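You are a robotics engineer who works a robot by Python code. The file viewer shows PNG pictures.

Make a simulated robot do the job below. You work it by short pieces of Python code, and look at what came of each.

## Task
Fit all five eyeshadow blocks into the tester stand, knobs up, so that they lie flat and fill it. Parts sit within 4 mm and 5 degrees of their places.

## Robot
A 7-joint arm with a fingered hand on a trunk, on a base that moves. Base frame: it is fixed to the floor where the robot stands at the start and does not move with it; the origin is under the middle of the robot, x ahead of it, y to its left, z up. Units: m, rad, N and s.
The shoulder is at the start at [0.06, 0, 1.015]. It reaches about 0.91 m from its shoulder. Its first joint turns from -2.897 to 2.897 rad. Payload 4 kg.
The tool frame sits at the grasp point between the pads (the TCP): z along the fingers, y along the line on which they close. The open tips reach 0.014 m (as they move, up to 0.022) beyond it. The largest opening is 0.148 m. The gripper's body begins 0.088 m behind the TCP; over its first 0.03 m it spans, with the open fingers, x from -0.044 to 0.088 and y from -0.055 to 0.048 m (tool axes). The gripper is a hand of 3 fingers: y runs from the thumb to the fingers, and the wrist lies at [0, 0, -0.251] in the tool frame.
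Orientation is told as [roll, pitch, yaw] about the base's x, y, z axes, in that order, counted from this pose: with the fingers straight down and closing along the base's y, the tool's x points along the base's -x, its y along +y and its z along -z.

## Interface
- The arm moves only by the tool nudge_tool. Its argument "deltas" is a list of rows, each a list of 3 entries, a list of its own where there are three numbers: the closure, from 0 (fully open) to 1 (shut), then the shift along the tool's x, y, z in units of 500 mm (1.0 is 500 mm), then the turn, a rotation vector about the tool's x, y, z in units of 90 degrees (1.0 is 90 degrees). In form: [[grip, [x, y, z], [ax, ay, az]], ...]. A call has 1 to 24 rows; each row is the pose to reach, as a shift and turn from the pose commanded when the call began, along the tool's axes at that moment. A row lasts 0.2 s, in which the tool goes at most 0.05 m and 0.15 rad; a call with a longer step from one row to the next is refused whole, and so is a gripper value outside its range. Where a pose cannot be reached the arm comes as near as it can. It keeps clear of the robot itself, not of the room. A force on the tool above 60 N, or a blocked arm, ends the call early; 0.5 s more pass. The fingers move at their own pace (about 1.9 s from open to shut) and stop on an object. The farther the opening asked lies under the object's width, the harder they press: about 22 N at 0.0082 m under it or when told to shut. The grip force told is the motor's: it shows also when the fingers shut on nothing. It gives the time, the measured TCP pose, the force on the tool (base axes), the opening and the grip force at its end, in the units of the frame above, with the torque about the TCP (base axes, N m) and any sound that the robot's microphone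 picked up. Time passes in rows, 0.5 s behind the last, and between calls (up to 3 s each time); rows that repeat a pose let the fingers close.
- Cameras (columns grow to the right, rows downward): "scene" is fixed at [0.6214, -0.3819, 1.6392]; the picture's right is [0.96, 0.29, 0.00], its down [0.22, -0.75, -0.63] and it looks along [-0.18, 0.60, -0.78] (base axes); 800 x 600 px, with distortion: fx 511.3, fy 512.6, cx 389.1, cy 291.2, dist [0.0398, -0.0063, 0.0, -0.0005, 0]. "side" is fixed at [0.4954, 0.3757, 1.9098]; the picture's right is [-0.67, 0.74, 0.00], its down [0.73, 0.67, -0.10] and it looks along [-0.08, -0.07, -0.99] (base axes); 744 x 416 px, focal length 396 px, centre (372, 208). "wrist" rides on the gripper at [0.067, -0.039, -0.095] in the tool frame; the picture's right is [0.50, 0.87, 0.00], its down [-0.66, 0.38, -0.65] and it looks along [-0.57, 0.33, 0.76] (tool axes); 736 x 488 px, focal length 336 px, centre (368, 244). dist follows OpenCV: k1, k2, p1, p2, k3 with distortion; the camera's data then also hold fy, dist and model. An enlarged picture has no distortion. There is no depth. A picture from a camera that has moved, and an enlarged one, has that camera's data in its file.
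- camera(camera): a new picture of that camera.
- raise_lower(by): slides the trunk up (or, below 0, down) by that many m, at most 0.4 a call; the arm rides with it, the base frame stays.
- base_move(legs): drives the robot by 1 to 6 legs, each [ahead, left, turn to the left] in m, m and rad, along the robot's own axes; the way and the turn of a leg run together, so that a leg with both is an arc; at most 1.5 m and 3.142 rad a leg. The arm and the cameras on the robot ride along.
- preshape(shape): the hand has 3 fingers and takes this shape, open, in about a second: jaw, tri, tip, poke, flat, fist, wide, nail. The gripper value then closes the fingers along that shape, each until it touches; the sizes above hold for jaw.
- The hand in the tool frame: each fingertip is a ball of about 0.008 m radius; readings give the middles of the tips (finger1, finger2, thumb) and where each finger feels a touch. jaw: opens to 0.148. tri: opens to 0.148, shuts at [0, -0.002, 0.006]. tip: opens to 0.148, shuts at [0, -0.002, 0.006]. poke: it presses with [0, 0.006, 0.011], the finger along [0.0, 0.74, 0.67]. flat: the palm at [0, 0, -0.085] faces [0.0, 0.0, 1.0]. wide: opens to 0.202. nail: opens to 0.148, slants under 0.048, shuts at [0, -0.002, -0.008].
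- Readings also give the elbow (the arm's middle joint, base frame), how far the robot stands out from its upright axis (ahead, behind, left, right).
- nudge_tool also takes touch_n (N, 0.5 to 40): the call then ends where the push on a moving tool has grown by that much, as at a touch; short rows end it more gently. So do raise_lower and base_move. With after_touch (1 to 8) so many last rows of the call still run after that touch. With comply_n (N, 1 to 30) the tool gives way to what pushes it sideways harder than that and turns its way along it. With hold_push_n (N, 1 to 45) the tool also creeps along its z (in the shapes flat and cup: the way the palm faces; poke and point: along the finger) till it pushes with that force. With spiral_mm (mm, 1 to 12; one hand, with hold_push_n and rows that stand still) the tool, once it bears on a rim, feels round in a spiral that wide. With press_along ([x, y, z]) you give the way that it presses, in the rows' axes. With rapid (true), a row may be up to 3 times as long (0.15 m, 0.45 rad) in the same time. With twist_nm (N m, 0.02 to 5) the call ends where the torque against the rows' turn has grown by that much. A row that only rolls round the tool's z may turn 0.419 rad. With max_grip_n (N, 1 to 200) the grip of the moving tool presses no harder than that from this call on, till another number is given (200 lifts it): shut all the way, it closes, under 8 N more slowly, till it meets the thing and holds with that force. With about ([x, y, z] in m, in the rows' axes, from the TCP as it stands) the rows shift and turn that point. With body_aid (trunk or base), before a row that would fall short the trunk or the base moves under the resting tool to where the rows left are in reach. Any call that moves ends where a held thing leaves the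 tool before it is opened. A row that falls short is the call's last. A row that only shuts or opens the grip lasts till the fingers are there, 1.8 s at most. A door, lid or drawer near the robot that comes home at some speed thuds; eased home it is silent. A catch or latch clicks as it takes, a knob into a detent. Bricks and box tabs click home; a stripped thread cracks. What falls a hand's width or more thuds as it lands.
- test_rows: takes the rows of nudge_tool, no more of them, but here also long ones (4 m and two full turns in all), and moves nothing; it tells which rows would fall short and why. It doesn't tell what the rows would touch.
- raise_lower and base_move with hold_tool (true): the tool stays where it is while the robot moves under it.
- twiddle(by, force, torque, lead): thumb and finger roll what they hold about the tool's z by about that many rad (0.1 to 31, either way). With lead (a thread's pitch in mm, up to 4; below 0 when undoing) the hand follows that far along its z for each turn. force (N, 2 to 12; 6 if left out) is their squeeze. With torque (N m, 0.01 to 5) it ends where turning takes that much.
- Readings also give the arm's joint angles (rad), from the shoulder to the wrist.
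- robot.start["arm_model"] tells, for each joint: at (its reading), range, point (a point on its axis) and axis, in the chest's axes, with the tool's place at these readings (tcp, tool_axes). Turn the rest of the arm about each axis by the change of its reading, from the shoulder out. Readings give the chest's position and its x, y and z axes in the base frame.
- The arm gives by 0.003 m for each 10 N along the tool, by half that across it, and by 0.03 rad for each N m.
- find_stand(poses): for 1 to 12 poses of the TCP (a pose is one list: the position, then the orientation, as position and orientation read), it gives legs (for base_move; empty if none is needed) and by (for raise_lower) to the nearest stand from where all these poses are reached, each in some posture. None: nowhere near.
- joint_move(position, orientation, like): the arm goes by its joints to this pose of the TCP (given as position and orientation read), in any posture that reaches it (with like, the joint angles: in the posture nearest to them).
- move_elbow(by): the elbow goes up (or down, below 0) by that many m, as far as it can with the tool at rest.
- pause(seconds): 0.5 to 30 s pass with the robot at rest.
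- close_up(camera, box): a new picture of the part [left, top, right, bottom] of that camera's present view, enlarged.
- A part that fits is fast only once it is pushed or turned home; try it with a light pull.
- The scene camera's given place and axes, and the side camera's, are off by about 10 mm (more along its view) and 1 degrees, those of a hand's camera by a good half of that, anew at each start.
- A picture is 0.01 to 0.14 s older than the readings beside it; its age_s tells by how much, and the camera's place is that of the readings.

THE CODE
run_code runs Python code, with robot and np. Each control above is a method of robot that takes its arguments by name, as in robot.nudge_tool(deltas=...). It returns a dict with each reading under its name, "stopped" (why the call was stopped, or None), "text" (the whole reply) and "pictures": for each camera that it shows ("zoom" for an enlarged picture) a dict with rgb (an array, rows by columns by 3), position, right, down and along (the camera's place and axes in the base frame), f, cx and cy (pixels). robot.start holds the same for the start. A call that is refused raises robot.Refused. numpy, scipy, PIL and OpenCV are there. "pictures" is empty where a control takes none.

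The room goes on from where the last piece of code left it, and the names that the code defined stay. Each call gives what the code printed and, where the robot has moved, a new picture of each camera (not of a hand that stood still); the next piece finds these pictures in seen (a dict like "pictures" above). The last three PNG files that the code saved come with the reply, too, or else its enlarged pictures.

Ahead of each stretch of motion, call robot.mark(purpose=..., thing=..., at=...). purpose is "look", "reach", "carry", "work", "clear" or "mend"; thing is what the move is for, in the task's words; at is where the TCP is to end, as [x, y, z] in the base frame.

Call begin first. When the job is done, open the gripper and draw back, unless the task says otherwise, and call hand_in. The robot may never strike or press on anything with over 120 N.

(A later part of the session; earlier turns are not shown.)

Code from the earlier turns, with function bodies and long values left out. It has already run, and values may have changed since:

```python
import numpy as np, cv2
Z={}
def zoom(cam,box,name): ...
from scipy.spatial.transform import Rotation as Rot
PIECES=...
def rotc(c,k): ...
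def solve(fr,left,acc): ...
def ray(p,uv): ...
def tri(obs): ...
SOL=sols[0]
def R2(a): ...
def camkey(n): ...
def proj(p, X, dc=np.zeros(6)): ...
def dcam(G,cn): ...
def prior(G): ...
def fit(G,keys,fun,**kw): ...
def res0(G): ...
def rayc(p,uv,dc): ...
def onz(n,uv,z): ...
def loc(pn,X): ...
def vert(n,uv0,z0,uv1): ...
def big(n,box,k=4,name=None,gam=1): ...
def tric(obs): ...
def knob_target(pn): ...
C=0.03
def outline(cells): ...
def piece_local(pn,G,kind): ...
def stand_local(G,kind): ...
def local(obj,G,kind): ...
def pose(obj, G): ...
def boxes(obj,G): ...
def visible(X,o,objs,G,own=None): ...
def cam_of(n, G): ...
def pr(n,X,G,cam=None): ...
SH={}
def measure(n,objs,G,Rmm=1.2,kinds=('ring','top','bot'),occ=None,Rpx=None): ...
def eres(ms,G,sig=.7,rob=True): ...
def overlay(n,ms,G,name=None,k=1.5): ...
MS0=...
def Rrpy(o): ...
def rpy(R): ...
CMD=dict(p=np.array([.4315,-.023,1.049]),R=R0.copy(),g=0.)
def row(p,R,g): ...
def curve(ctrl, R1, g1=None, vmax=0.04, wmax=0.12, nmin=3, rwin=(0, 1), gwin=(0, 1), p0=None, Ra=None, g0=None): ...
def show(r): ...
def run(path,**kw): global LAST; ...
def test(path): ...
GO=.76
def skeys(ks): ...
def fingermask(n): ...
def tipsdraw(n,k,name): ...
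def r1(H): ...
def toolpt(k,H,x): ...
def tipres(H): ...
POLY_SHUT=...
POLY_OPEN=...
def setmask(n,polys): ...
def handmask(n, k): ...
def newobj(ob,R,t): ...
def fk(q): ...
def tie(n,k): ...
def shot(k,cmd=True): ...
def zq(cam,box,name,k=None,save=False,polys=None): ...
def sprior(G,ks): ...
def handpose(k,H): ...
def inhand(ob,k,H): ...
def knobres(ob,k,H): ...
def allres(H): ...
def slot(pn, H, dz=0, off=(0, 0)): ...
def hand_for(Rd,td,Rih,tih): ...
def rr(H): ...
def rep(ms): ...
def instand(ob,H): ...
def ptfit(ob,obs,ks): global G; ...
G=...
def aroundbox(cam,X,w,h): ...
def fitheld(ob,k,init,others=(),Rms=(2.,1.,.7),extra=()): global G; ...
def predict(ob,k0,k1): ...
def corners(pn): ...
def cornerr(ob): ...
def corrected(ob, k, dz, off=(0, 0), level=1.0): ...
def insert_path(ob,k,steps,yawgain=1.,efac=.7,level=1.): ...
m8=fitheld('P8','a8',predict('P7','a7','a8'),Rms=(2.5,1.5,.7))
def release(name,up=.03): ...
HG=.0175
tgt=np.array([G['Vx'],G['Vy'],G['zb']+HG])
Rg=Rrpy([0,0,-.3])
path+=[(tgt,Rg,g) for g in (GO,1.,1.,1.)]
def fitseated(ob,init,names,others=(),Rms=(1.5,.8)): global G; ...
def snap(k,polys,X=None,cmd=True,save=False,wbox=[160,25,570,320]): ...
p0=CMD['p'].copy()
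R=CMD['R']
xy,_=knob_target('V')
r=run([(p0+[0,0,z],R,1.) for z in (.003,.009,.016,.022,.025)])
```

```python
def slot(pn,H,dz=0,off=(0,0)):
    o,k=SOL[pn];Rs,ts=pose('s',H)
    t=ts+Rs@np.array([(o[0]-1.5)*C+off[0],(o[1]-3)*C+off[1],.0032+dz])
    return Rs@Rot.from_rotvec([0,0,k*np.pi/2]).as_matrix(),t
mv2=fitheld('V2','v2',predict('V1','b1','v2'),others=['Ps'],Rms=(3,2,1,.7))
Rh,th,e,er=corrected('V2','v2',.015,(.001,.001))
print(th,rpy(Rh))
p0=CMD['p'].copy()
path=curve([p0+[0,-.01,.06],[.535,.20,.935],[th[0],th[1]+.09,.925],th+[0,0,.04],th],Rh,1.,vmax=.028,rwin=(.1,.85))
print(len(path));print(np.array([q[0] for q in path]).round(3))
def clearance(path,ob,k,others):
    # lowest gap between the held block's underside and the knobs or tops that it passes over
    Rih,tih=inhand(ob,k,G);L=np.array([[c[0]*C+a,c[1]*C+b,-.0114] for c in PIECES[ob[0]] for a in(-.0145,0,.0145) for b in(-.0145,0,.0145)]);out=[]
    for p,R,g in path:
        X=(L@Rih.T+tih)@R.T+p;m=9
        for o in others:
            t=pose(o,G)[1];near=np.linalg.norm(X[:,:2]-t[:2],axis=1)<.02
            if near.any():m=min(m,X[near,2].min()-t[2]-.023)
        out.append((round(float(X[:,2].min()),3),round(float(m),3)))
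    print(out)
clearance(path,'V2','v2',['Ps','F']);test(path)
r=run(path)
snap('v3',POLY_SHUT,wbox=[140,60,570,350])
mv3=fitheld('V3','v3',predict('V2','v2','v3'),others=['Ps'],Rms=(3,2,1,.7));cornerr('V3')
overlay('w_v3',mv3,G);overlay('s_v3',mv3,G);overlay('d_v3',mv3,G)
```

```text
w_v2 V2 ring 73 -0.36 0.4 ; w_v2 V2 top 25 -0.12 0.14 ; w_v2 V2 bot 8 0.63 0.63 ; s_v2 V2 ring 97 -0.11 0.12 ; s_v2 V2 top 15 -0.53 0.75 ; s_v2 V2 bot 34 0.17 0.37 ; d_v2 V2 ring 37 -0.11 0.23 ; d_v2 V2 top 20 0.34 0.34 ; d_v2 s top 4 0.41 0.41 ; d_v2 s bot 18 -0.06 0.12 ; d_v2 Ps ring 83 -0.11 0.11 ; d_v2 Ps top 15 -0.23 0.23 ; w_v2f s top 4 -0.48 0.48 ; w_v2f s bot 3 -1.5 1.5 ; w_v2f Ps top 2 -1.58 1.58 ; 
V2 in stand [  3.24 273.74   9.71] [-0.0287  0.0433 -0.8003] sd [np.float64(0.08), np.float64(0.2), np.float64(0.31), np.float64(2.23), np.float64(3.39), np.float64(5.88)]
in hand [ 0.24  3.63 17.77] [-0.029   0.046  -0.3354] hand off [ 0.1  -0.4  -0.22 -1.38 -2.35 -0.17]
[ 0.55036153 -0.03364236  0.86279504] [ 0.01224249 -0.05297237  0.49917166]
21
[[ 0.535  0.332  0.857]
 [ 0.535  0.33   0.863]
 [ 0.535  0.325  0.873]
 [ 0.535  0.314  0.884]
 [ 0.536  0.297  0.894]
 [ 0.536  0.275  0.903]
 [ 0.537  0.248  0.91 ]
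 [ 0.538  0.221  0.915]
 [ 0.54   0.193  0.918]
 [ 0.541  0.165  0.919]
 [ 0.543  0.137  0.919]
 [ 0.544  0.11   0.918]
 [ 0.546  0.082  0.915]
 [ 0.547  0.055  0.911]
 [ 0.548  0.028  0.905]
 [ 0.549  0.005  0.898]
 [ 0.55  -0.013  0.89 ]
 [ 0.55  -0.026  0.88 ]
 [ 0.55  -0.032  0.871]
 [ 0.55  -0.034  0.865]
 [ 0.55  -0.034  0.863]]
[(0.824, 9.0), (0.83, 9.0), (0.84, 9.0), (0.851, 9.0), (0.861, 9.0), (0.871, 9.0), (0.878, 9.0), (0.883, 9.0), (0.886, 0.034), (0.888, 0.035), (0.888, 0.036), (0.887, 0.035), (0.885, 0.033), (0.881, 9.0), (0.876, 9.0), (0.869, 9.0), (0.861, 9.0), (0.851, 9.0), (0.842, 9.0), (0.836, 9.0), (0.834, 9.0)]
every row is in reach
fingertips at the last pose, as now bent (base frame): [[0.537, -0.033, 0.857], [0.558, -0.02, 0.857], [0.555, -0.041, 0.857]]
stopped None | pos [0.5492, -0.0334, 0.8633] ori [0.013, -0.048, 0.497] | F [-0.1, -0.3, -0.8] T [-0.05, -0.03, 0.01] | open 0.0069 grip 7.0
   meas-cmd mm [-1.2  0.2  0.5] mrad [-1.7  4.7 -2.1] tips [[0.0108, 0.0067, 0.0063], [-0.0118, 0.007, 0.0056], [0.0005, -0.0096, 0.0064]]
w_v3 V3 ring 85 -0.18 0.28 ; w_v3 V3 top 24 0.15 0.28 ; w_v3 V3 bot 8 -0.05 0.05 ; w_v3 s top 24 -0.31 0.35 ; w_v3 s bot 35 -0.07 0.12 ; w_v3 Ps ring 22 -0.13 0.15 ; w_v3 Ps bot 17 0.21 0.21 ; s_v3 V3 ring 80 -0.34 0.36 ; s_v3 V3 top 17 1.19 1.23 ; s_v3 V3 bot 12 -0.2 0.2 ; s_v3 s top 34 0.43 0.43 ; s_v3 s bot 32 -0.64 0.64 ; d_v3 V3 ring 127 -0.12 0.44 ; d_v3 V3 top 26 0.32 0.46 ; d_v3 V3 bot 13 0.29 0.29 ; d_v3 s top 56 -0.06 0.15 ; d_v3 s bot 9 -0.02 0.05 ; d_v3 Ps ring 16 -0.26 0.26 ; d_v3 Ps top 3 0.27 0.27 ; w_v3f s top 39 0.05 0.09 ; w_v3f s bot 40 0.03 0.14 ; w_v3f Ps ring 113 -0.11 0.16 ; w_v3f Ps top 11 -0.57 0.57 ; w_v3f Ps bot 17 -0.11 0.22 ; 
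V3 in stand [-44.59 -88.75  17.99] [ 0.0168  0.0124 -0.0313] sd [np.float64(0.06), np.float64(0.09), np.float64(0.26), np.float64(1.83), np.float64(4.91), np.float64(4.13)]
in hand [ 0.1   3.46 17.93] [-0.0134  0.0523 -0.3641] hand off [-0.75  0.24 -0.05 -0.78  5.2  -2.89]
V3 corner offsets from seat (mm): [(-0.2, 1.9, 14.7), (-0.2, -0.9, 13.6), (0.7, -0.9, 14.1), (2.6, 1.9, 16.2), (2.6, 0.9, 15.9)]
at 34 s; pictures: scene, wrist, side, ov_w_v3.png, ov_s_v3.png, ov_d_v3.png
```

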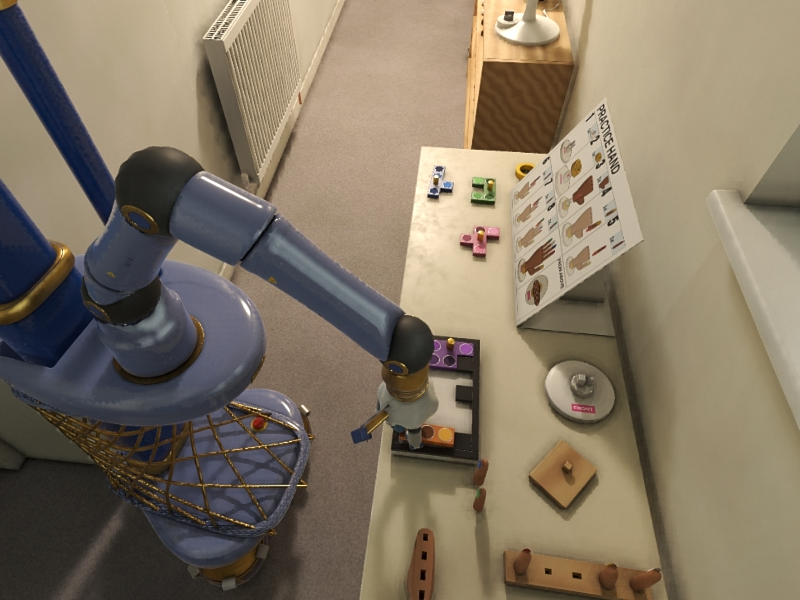

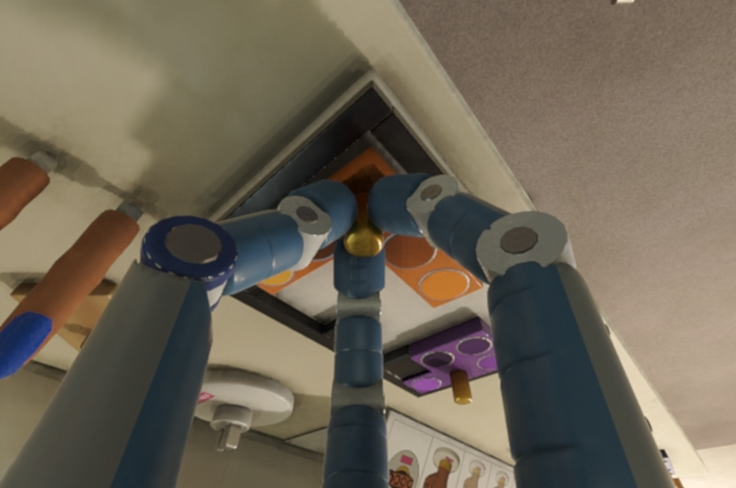

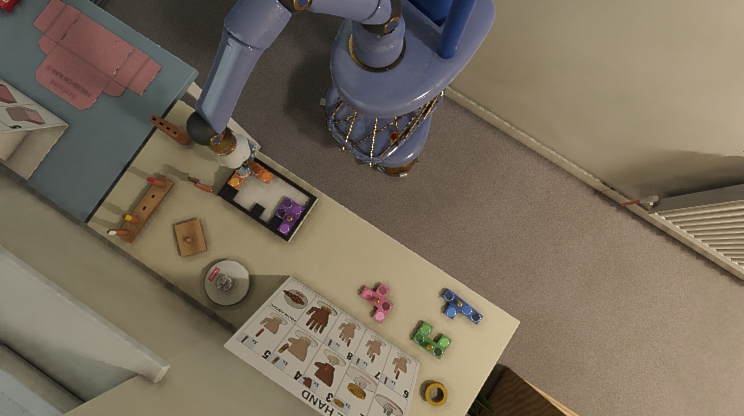

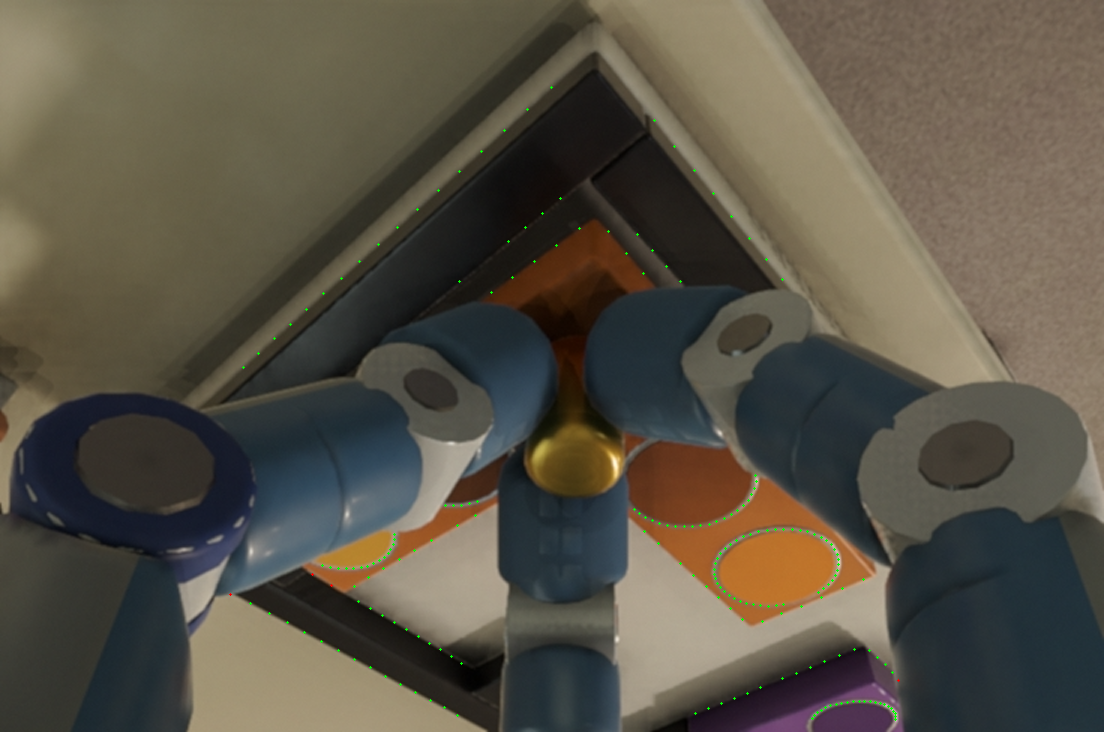

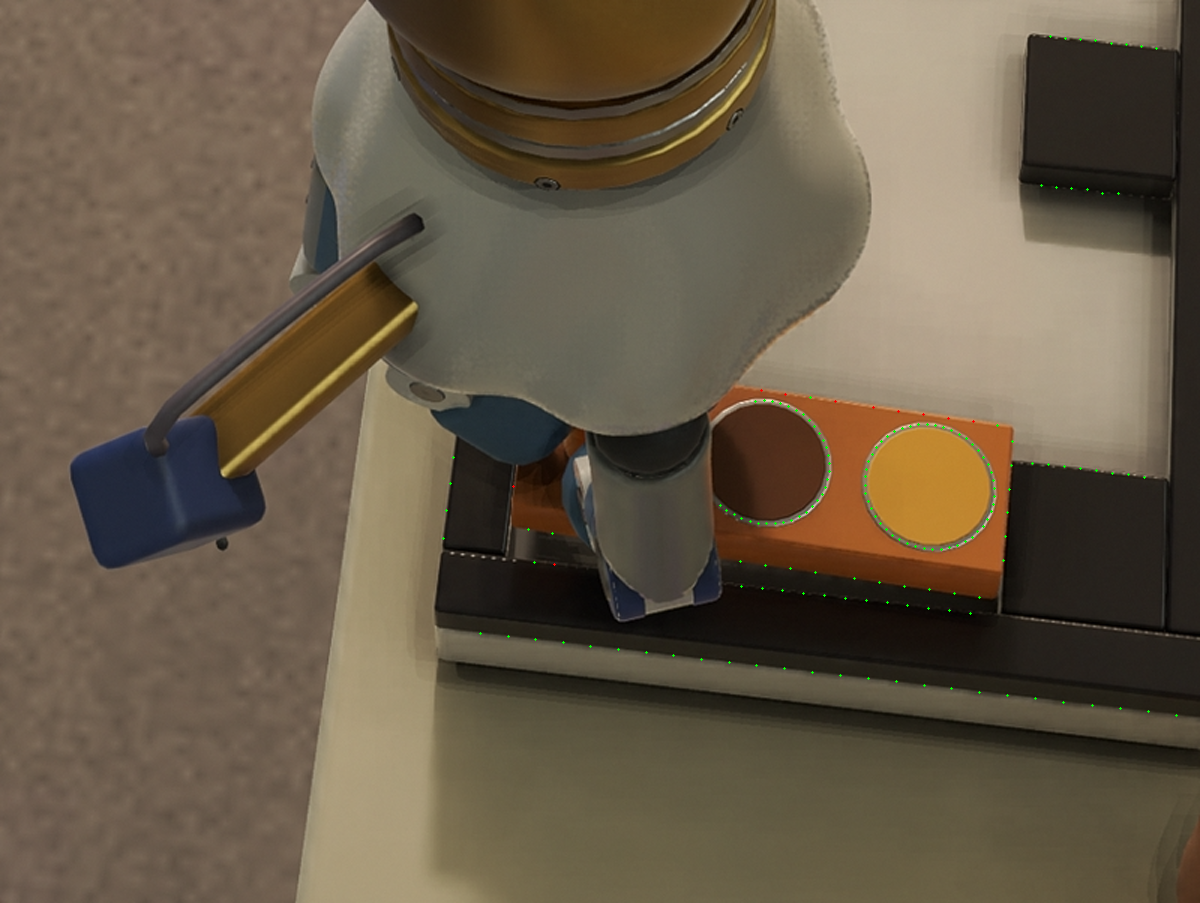

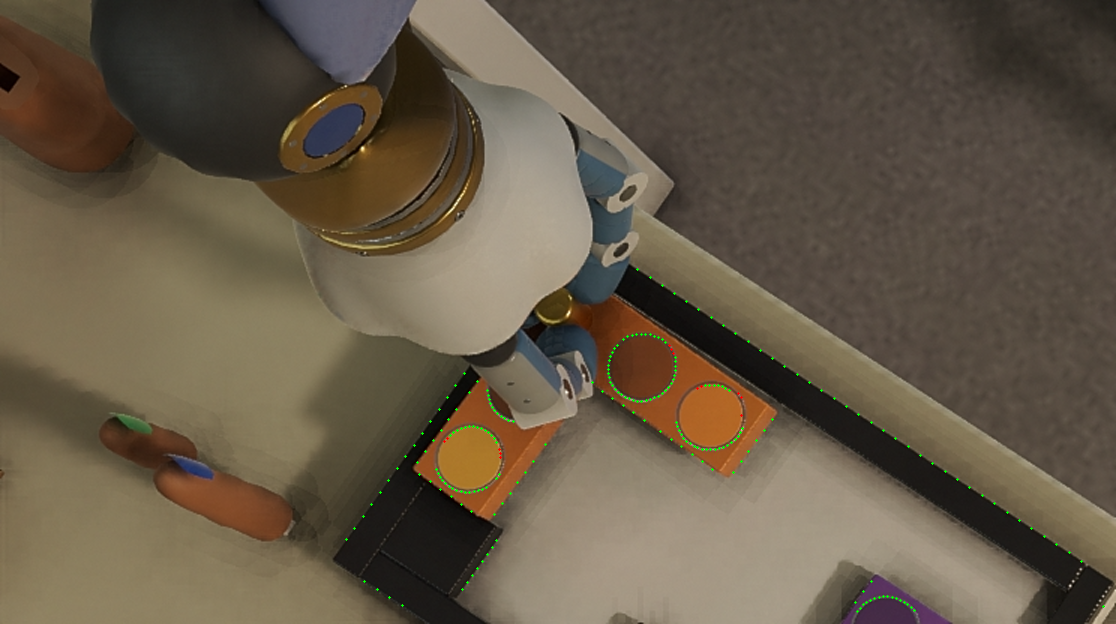

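```python
path=insert_path('V3','v3',[(.0135,(0,.0015)),(.012,(0,.0015)),(.011,(0,.0015))],yawgain=.9,efac=.5)
print(((np.array([q[0] for q in path])-CMD['p'])*1000).round(1),rpy(path[0][1]))
path=curve([path[-1][0]],path[-1][1],1.,vmax=.003,wmax=.02)
r=run(path)
snap('v4',POLY_SHUT,wbox=[140,60,570,350])
mv4=fitheld('V4','v4',predict('V3','v3','v4'),others=['Ps'],Rms=(2,1,.7));cornerr('V4')
```

```text
[[-1.   0.6 -1.3]
 [-1.   0.6 -2.8]
 [-1.   0.6 -3.8]] [-0.00707891 -0.05608333  0.52586745]
stopped None | pos [0.5487, -0.0322, 0.8586] ori [-0.007, -0.055, 0.527] | F [0.3, -0.8, -0.3] T [-0.05, 0.0, -0.01] | open 0.0063 grip 6.7
   meas-cmd mm [-0.7  0.8 -0.4] mrad [-0.5  1.   1.1] tips [[0.012, 0.0059, 0.0063], [-0.0118, 0.007, 0.0056], [0.0005, -0.0096, 0.0064]]
w_v4 V4 ring 89 -0.15 0.19 ; w_v4 V4 top 26 0.24 0.28 ; w_v4 V4 bot 8 0.14 0.14 ; w_v4 s top 20 -0.3 0.36 ; w_v4 s bot 39 -0.01 0.09 ; w_v4 Ps bot 16 -0.02 0.12 ; s_v4 V4 ring 81 -0.36 0.39 ; s_v4 V4 top 17 1.29 1.29 ; s_v4 V4 bot 12 -0.06 0.07 ; s_v4 s top 22 0.14 0.18 ; s_v4 s bot 33 -0.55 0.56 ; d_v4 V4 ring 129 -0.15 0.4 ; d_v4 V4 top 28 -0.88 0.88 ; d_v4 V4 bot 14 0.3 0.3 ; d_v4 s top 57 -0.05 0.15 ; d_v4 s bot 9 -0.04 0.04 ; d_v4 Ps ring 16 -0.23 0.23 ; d_v4 Ps top 3 0.23 0.23 ; w_v4f s top 38 0.06 0.08 ; w_v4f s bot 44 0.11 0.14 ; w_v4f Ps ring 114 -0.11 0.19 ; w_v4f Ps top 11 -0.41 0.41 ; w_v4f Ps bot 17 -0.18 0.23 ; 
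V4 in stand [-44.69 -88.02  14.1 ] [ 0.0167 -0.0065  0.0204] sd [np.float64(0.06), np.float64(0.09), np.float64(0.26), np.float64(1.81), np.float64(4.93), np.float64(3.76)]
in hand [ 0.22  3.44 18.02] [ 0.0025  0.0477 -0.341 ] hand off [-0.09  0.67 -0.04  1.91  1.31  0.33]
V4 corner offsets from seat (mm): [(0.7, 1.9, 10.6), (0.7, 3.7, 11.1), (0.1, 3.7, 11.6), (-1.1, 1.8, 12.0), (-1.2, 2.4, 12.2)]
at 35 s; pictures: scene, wrist, side, 095_zoom.png, 096_zoom.png, 097_zoom.png
```

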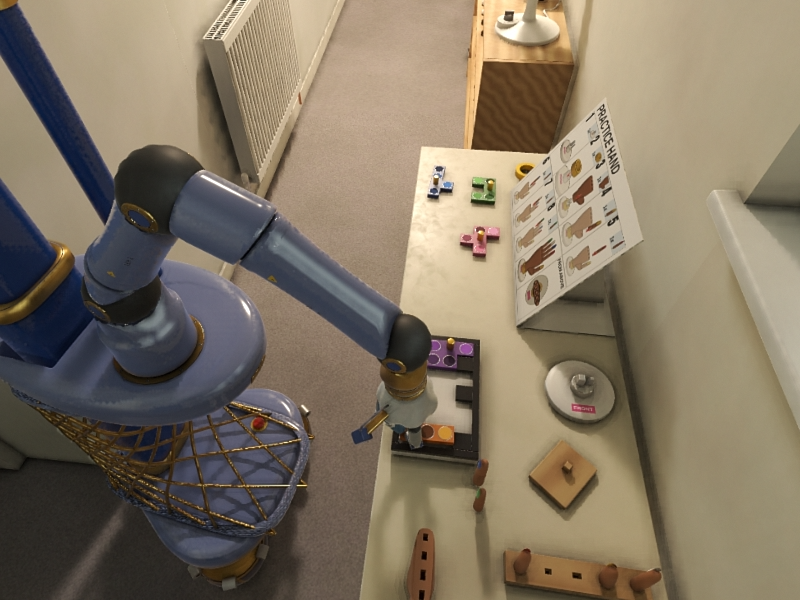

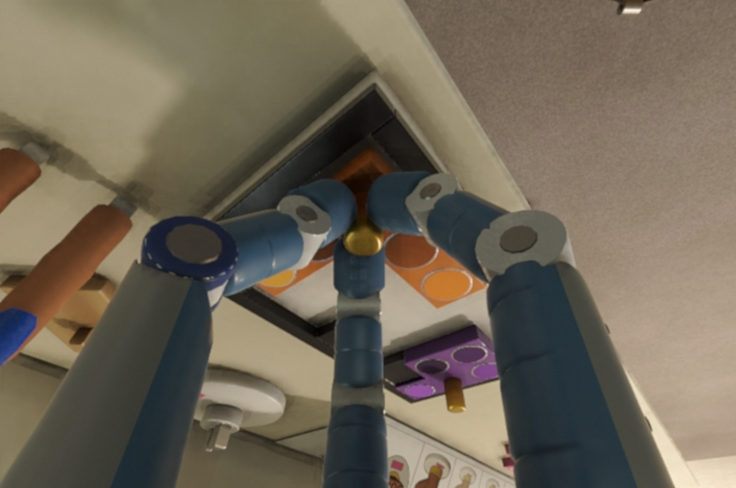

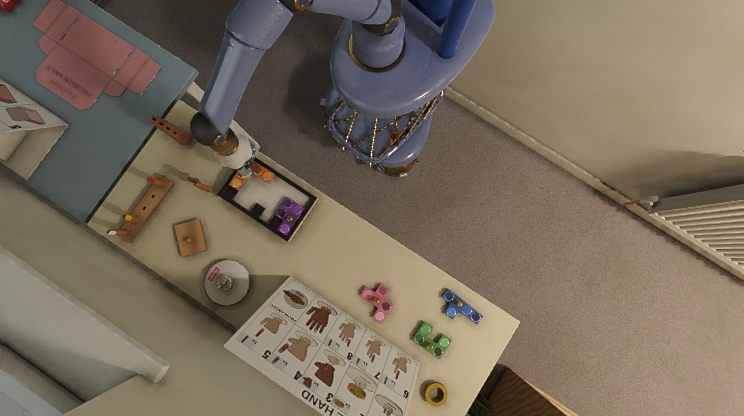

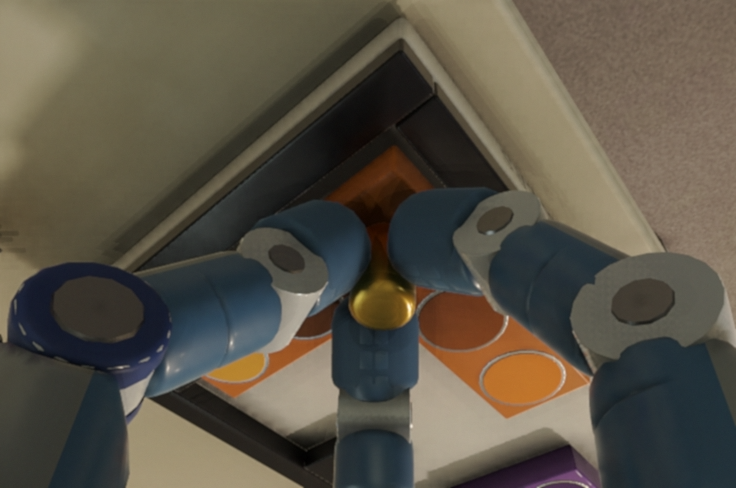

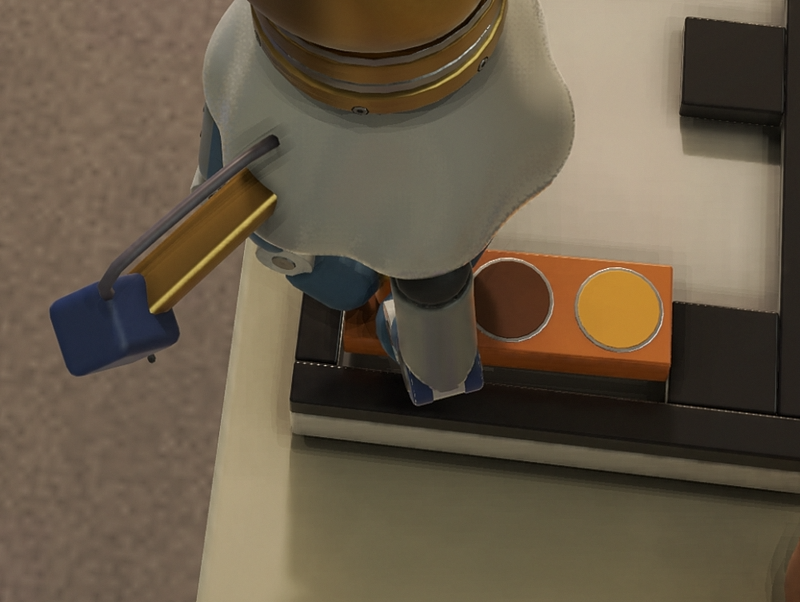

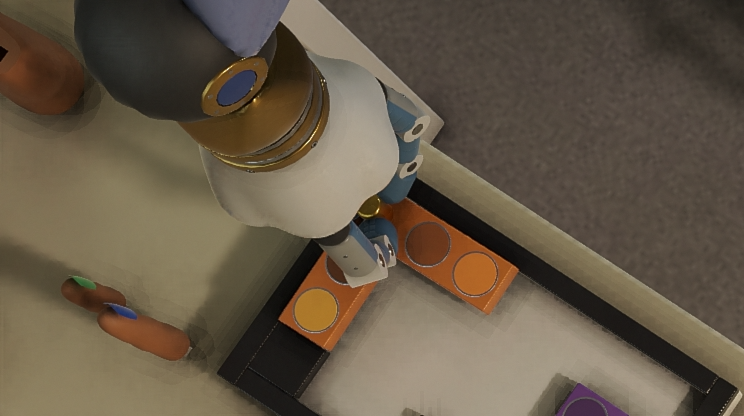

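```python
def ins(ob,k,steps,efac=.7):
    # steps: (height over seat, x, y offsets in the stand, yaw offset), in mm and rad
    path=[];Rih,tih=inhand(ob,k,G);S=SH[k];Rm,tm=handpose(k,G);e=tm-S['t'];er=Rot.from_matrix(Rm@S['R'].T).as_rotvec()
    for dz,x,y,a in steps:
        Rd,td=slot(ob[0],G,dz/1000,(x/1000,y/1000));Rd=Rot.from_rotvec([0,0,a]).as_matrix()@Rd
        Rh,th=hand_for(Rd,td,Rih,tih)
        path.append((th-e*efac,Rot.from_rotvec(-er*efac).as_matrix()@Rh,1.))
    print(((np.array([q[0] for q in path])-CMD['p'])*1000).round(1).tolist(),'turn',(Rot.from_matrix(path[0][1]@CMD['R'].T).as_rotvec()*1000).round(1))
    return path
path=ins('V4','v4',[(10.8,.1,2,.008),(10.5,0,2,-.003),(9,0,2,-.003),(7,0,2,-.003),(4,0,1.7,-.003),(1.5,-.3,.8,0),(.3,-.7,-.3,.001),(-.2,-.9,-1.1,.002)])
robot.mark(purpose='carry',thing='orange eyeshadow block',at=path[-1][0].tolist())
r=run(path,touch_n=6)
snap('v5',POLY_SHUT,wbox=[140,60,570,350])
mv5=fitheld('V5','v5',predict('V4','v4','v5'),others=['Ps'],Rms=(2.5,1.5,.7));cornerr('V5')
overlay('w_v5',mv5,G);overlay('s_v5',mv5,G)
```

```text
[[-0.2, 0.5, -0.1], [-0.3, 0.5, -0.4], [-0.3, 0.5, -1.9], [-0.3, 0.5, -3.9], [-0.3, 0.2, -6.9], [-0.4, -0.8, -9.4], [-0.6, -1.9, -10.6], [-0.7, -2.7, -11.1]] turn [-17.    3.8 -12.4]
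stopped None | pos [0.5484, -0.0357, 0.8482] ori [-0.018, -0.045, 0.503] | F [1.7, 1.4, 0.2] T [0.02, -0.01, 0.01] | open 0.0063 grip 7.2
   meas-cmd mm [-0.3  0.1  0.2] mrad [ 2.   0.3 -5. ] tips [[0.012, 0.0059, 0.0063], [-0.0118, 0.007, 0.0056], [0.0005, -0.0096, 0.0064]]
w_v5 V5 ring 94 -0.11 0.17 ; w_v5 V5 top 26 0.27 0.3 ; w_v5 s top 15 -0.52 0.52 ; w_v5 s bot 31 -0.12 0.18 ; w_v5 Ps bot 2 0.39 0.7 ; s_v5 V5 ring 83 -0.35 0.36 ; s_v5 V5 top 17 1.68 1.68 ; s_v5 s top 10 0.01 0.1 ; s_v5 s bot 29 -0.62 0.62 ; d_v5 V5 ring 130 -0.22 0.42 ; d_v5 V5 top 28 -0.79 0.79 ; d_v5 V5 bot 13 0.44 0.44 ; d_v5 s top 56 -0.08 0.15 ; d_v5 s bot 9 -0.06 0.06 ; d_v5 Ps ring 16 -0.27 0.27 ; d_v5 Ps top 3 0.29 0.29 ; w_v5f s top 36 -0.07 0.1 ; w_v5f s bot 36 -0.03 0.17 ; w_v5f Ps ring 109 -0.09 0.17 ; w_v5f Ps top 12 -0.72 0.78 ; w_v5f Ps bot 15 -0.16 0.24 ; 
V5 in stand [-45.59 -90.69   3.52] [ 0.0251 -0.0139 -0.0007] sd [np.float64(0.07), np.float64(0.09), np.float64(0.27), np.float64(1.88), np.float64(5.08), np.float64(3.93)]
in hand [-0.15  3.75 17.89] [ 0.0264  0.0349 -0.3387] hand off [-0.02  0.45  0.34  2.86  0.07 -4.82]
V5 corner offsets from seat (mm): [(-0.4, -0.4, -0.2), (-0.4, -0.4, 1.0), (-0.4, -0.5, 1.7), (-0.4, -0.4, 2.0), (-0.4, -0.4, 2.4)]
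at 37 s; pictures: scene, wrist, side, ov_w_v5.png, ov_s_v5.png
```

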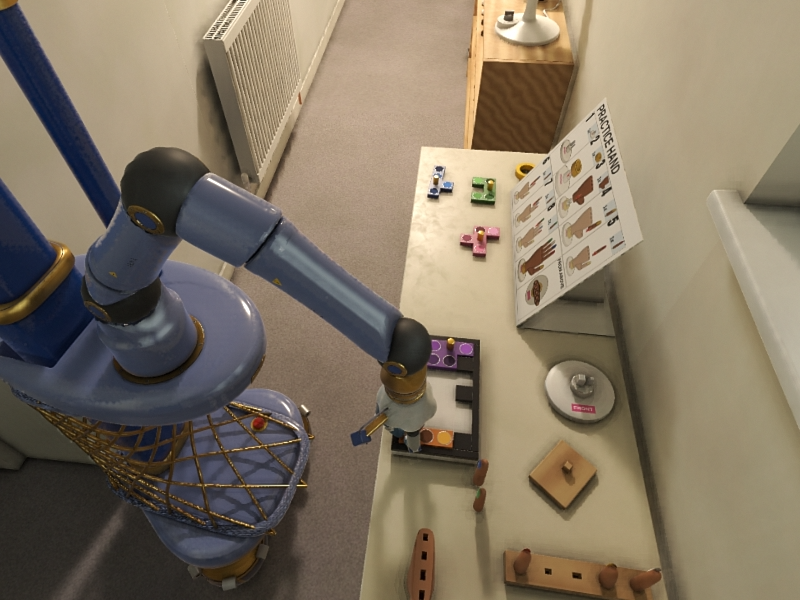

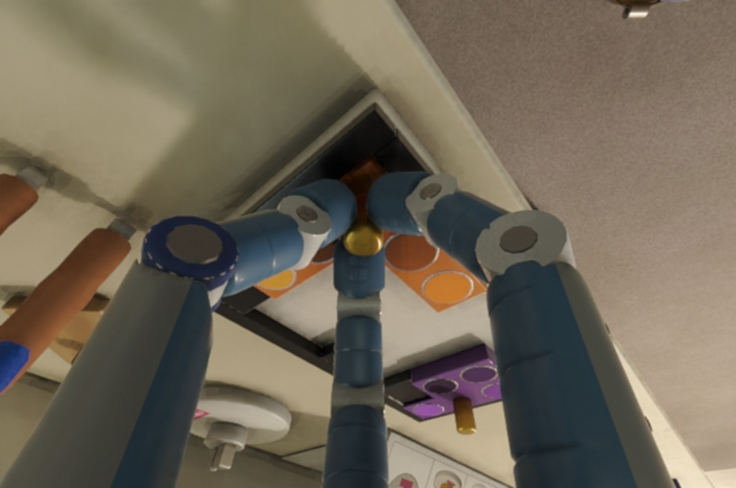

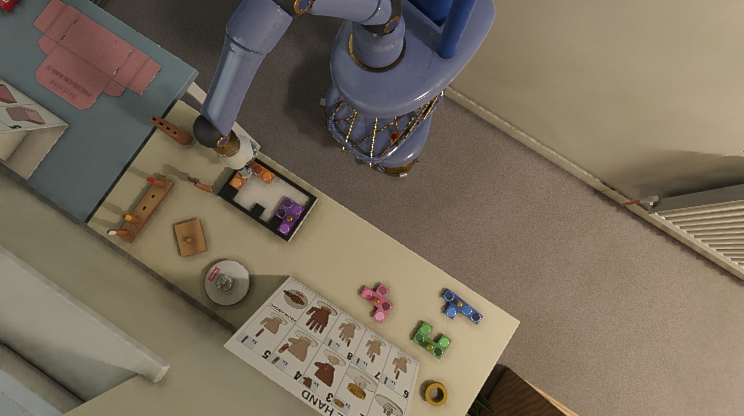

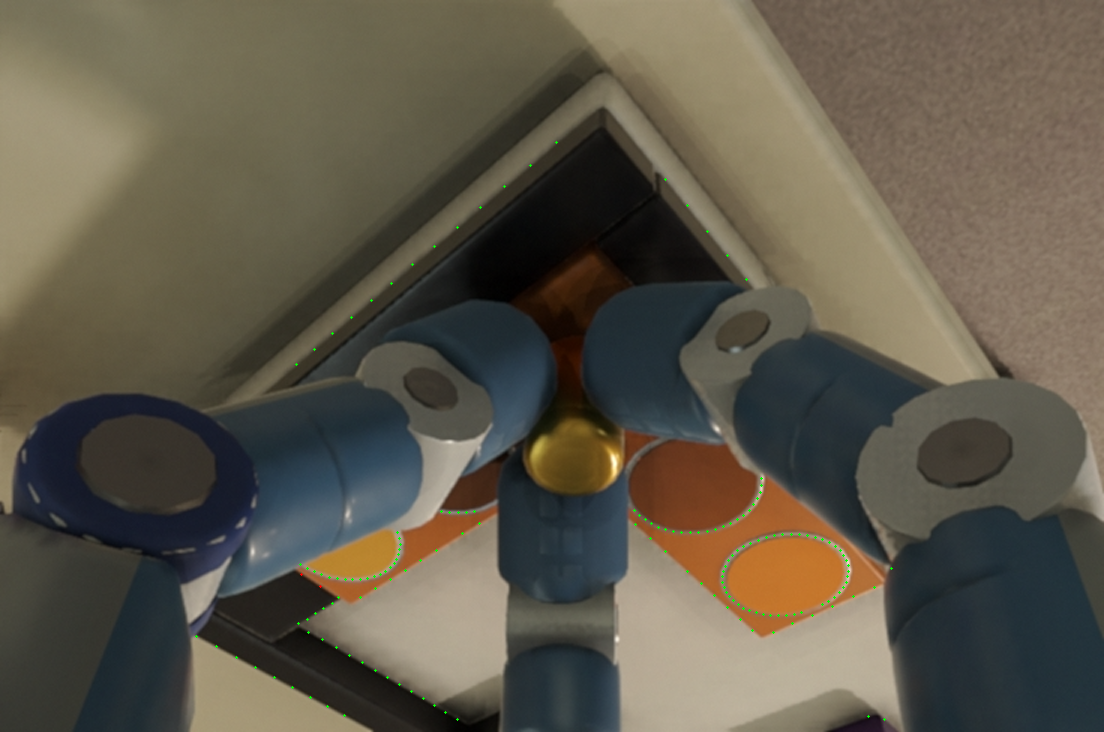

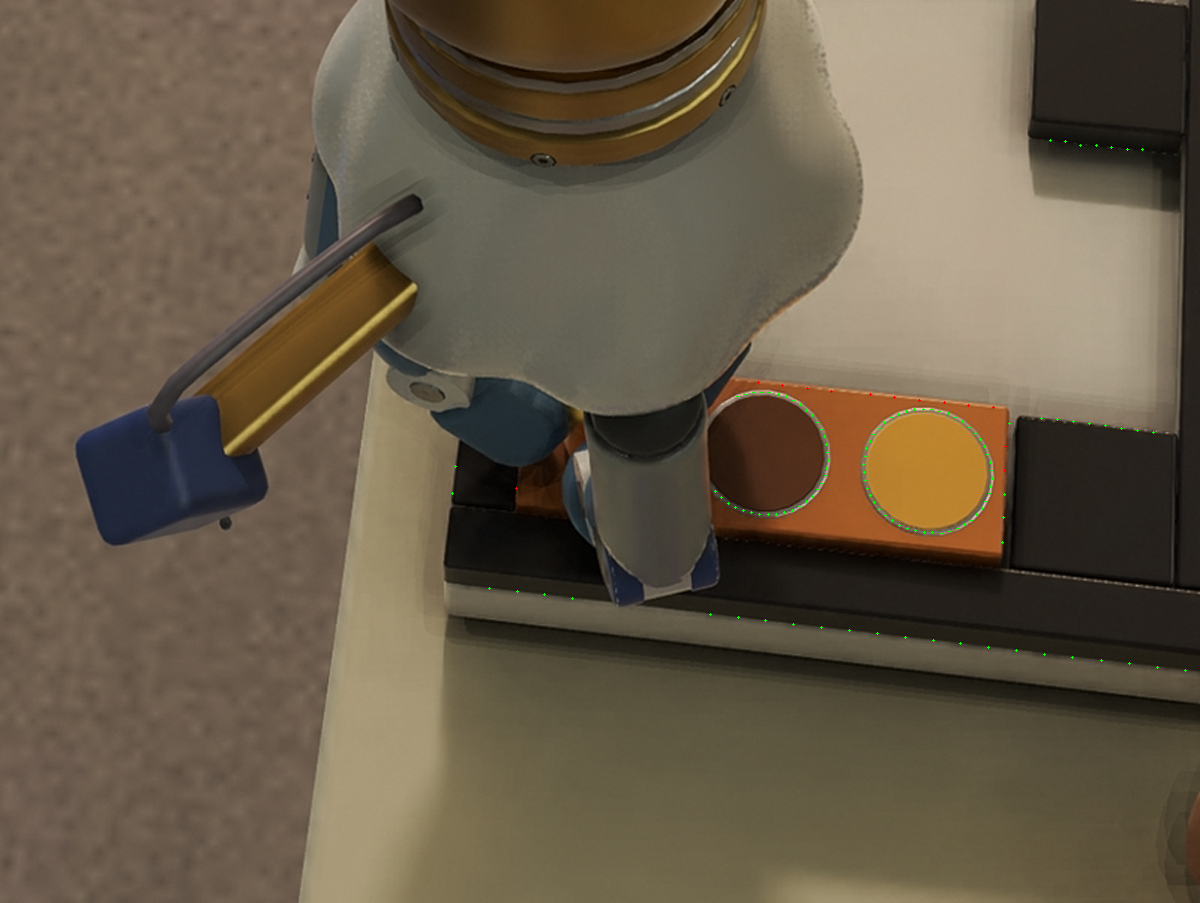

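```python
print('wall behind',onz('d0',(448,92),0),onz('d0',(744,268),0))
p0=CMD['p'].copy();R=CMD['R']
path=[(p0,R,.80)]+curve([p0+[0,0,.04],p0+[-.005,.01,.07]],Rrpy([0,0,rpy(R)[2]]),GO,vmax=.025,g0=.80,rwin=(.3,1))
robot.mark(purpose='clear',thing='orange eyeshadow block',at=path[-1][0].tolist())
run(path)
robot.mark(purpose='reach',thing='pink eyeshadow block',at=[G['Fx'],G['Fy'],G['zb']+HG])
r=robot.base_move(legs=[[.06,.33,0]]);LAST=r;print(r['text'])
CMD.update(p=np.array(r['position']),R=Rrpy(r['orientation']))
shot('f0')
zq('scene',[378,375,510,475],'s_f0','f0',True);zq('side',[200,140,324,230],'d_f0','f0',True)
fitseated('Vs',slot('V',G,0,(-.0005,-.0005)),['s_f0','d_f0']);
```

```text
wall behind [-0.34586955  0.121497    0.        ] [-0.6510066  1.7348026  0.       ]
stopped None | pos [0.5438, -0.0255, 0.9178] ori [-0.004, -0.007, 0.512] | F [-0.5, -0.1, 0.4] T [0.03, 0.01, 0.02] | open 0.0339 grip 0.0
   meas-cmd mm [ 0.1  0.3 -0.2] mrad [-0.1 -8.1  3.9] tips [[0.0218, 0.0127, 0.0057], [-0.022, 0.0124, 0.0062], [0.0004, -0.0252, 0.0056]]
clock: 42.2
position: [0.6046, 0.3029, 0.9191]
orientation: [0.001, 0.003, 0.508]
contact_force: [0.4, -0.8, 0.3]
torque: [0.0, -0.02, -0.01]
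opening: 0.0339
grasp_force: 0.0
shape: jaw
fingertips: [[0.0218, 0.0127, 0.0057], [-0.022, 0.0124, 0.0062], [0.0004, -0.0252, 0.0056]]
joint angles: [0.143, 0.476, 0.122, 1.611, -0.066, 1.059, -2.084]
elbow: [0.3047, 0.3093, 1.2983]
trunk travel left (down, up): [-0.45, 0.14]
robot x, y, heading: [0.0568, 0.3285, 0.002]
stands out: [0.593, 0.317, 0.339, 0.314]
chest position: [0.0598, 0.3311, 1.015]
chest axes: [[1.0, -0.003, -0.0002], [0.003, 1.0, -0.0002], [0.0002, 0.0002, 1.0]]
Vs in stand [-45.59 -90.66   3.08] [0.0001 0.0023 0.0002] sd [0.06, 0.07, 0.28, 1.46, 5.86, 5.83]
Vs corner offsets from seat (mm): [(-0.6, -0.7, -0.1), (-0.6, -0.6, -0.3), (-0.6, -0.6, -0.3), (-0.6, -0.7, -0.1), (-0.6, -0.7, -0.1)]
at 42 s; pictures: scene, wrist, side, s_f0.png, d_f0.png
```

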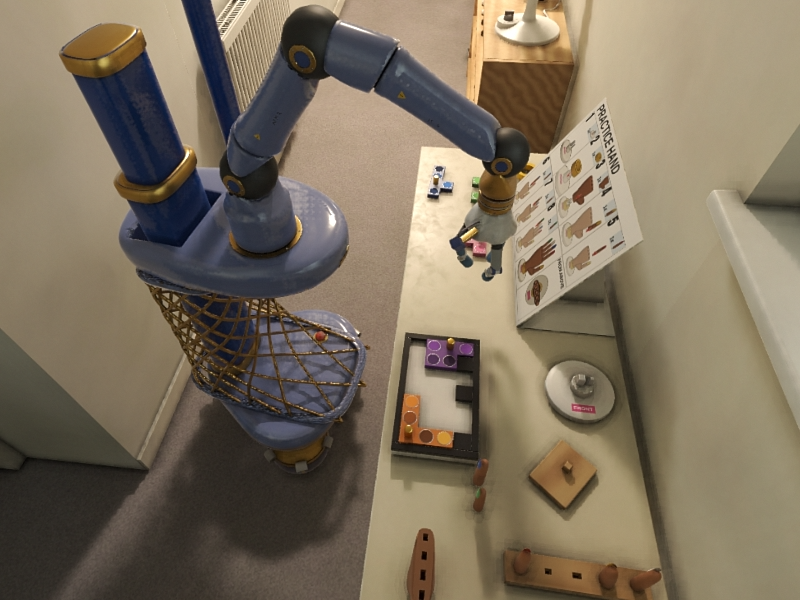

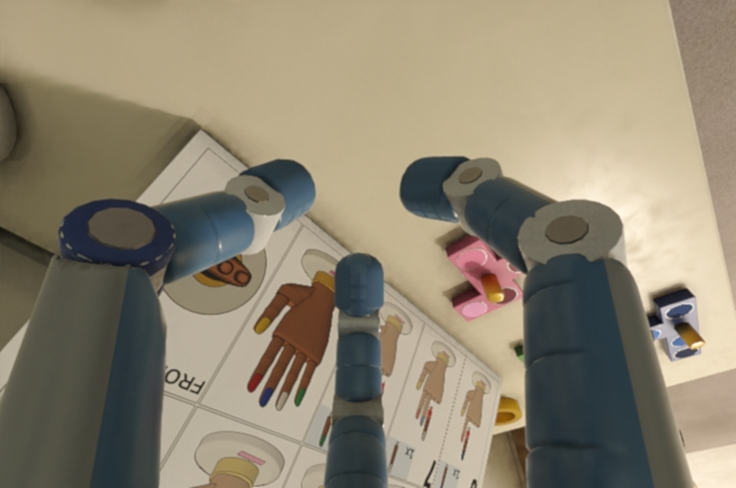

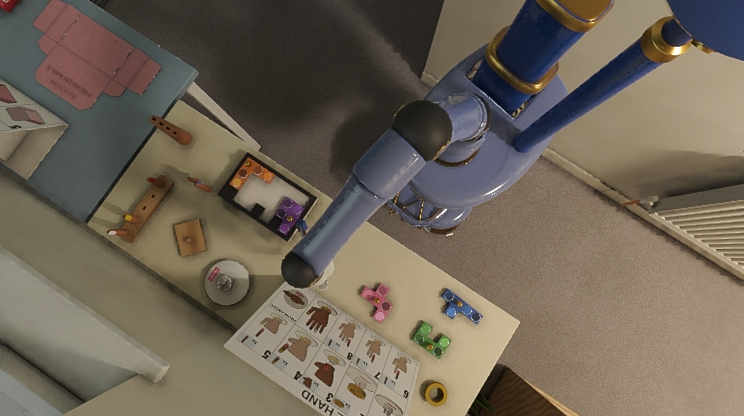

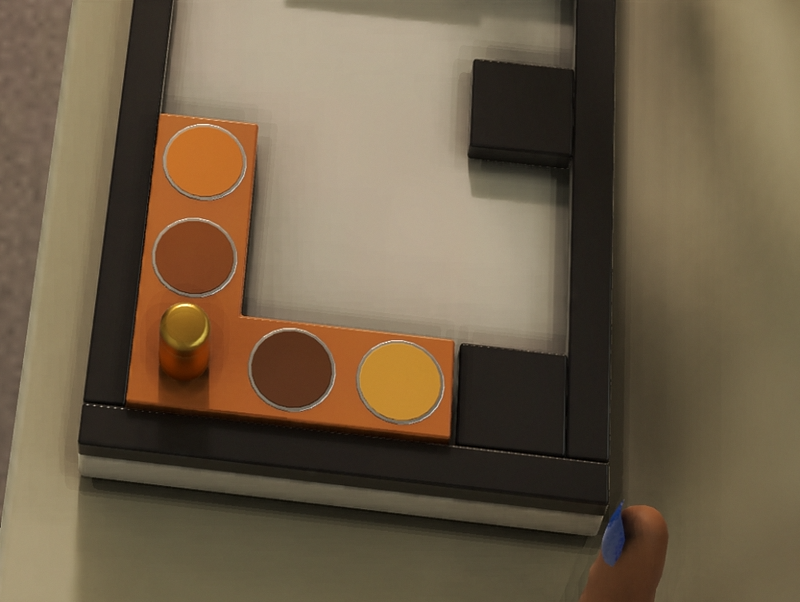

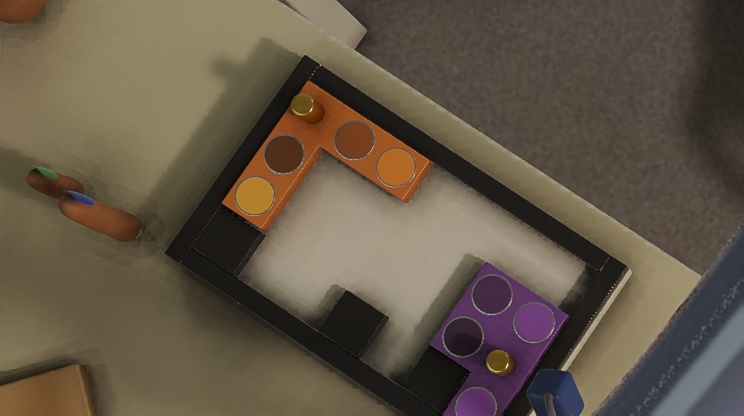

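```python
Z['w_f0f']=seen['wrist'];tie('w_f0f','f0');setmask('w_f0f',POLY_OPEN)
zq('wrist',[420,210,560,330],'w_f0a','f0',False,POLY_OPEN);zq('wrist',[610,270,736,375],'w_f0b','f0',False,POLY_OPEN)
for Rm in (4,2,1):
    ms=measure('w_f0a',['F'],G,Rmm=Rm)+measure('w_f0b',['Y'],G,Rmm=Rm)
    G,sd,s=fit(G,skeys(['f0']),lambda H:np.r_[eres(ms,H),np.array([H[q] for q in skeys(['f0'])])/np.array([.003,.003,.001,.0015,.0015,.003])],max_nfev=20)
rep(ms);print({k:(round(G[k]*1000,2),round(sd[k]*1000,2)) for k in sd})
overlay('w_f0a',ms,G);overlay('w_f0b',ms,G)
```

```text
w_f0a F ring 80 0.14 0.25 ; w_f0a F top 28 -0.14 0.24 ; w_f0a F bot 12 -1.92 1.92 ; w_f0b Y ring 108 0.35 0.35 ; w_f0b Y top 23 0.16 0.25 ; w_f0b Y bot 18 -0.23 0.34 ; 
{'f0_0': (np.float64(-0.98), np.float64(0.21)), 'f0_1': (np.float64(0.48), np.float64(0.29)), 'f0_2': (np.float64(-0.45), np.float64(0.36)), 'f0_3': (np.float64(-0.7), np.float64(0.76)), 'f0_4': (np.float64(-1.08), np.float64(1.01)), 'f0_5': (np.float64(-1.2), np.float64(0.58))}
at 42 s; pictures: ov_w_f0a.png, ov_w_f0b.png
```

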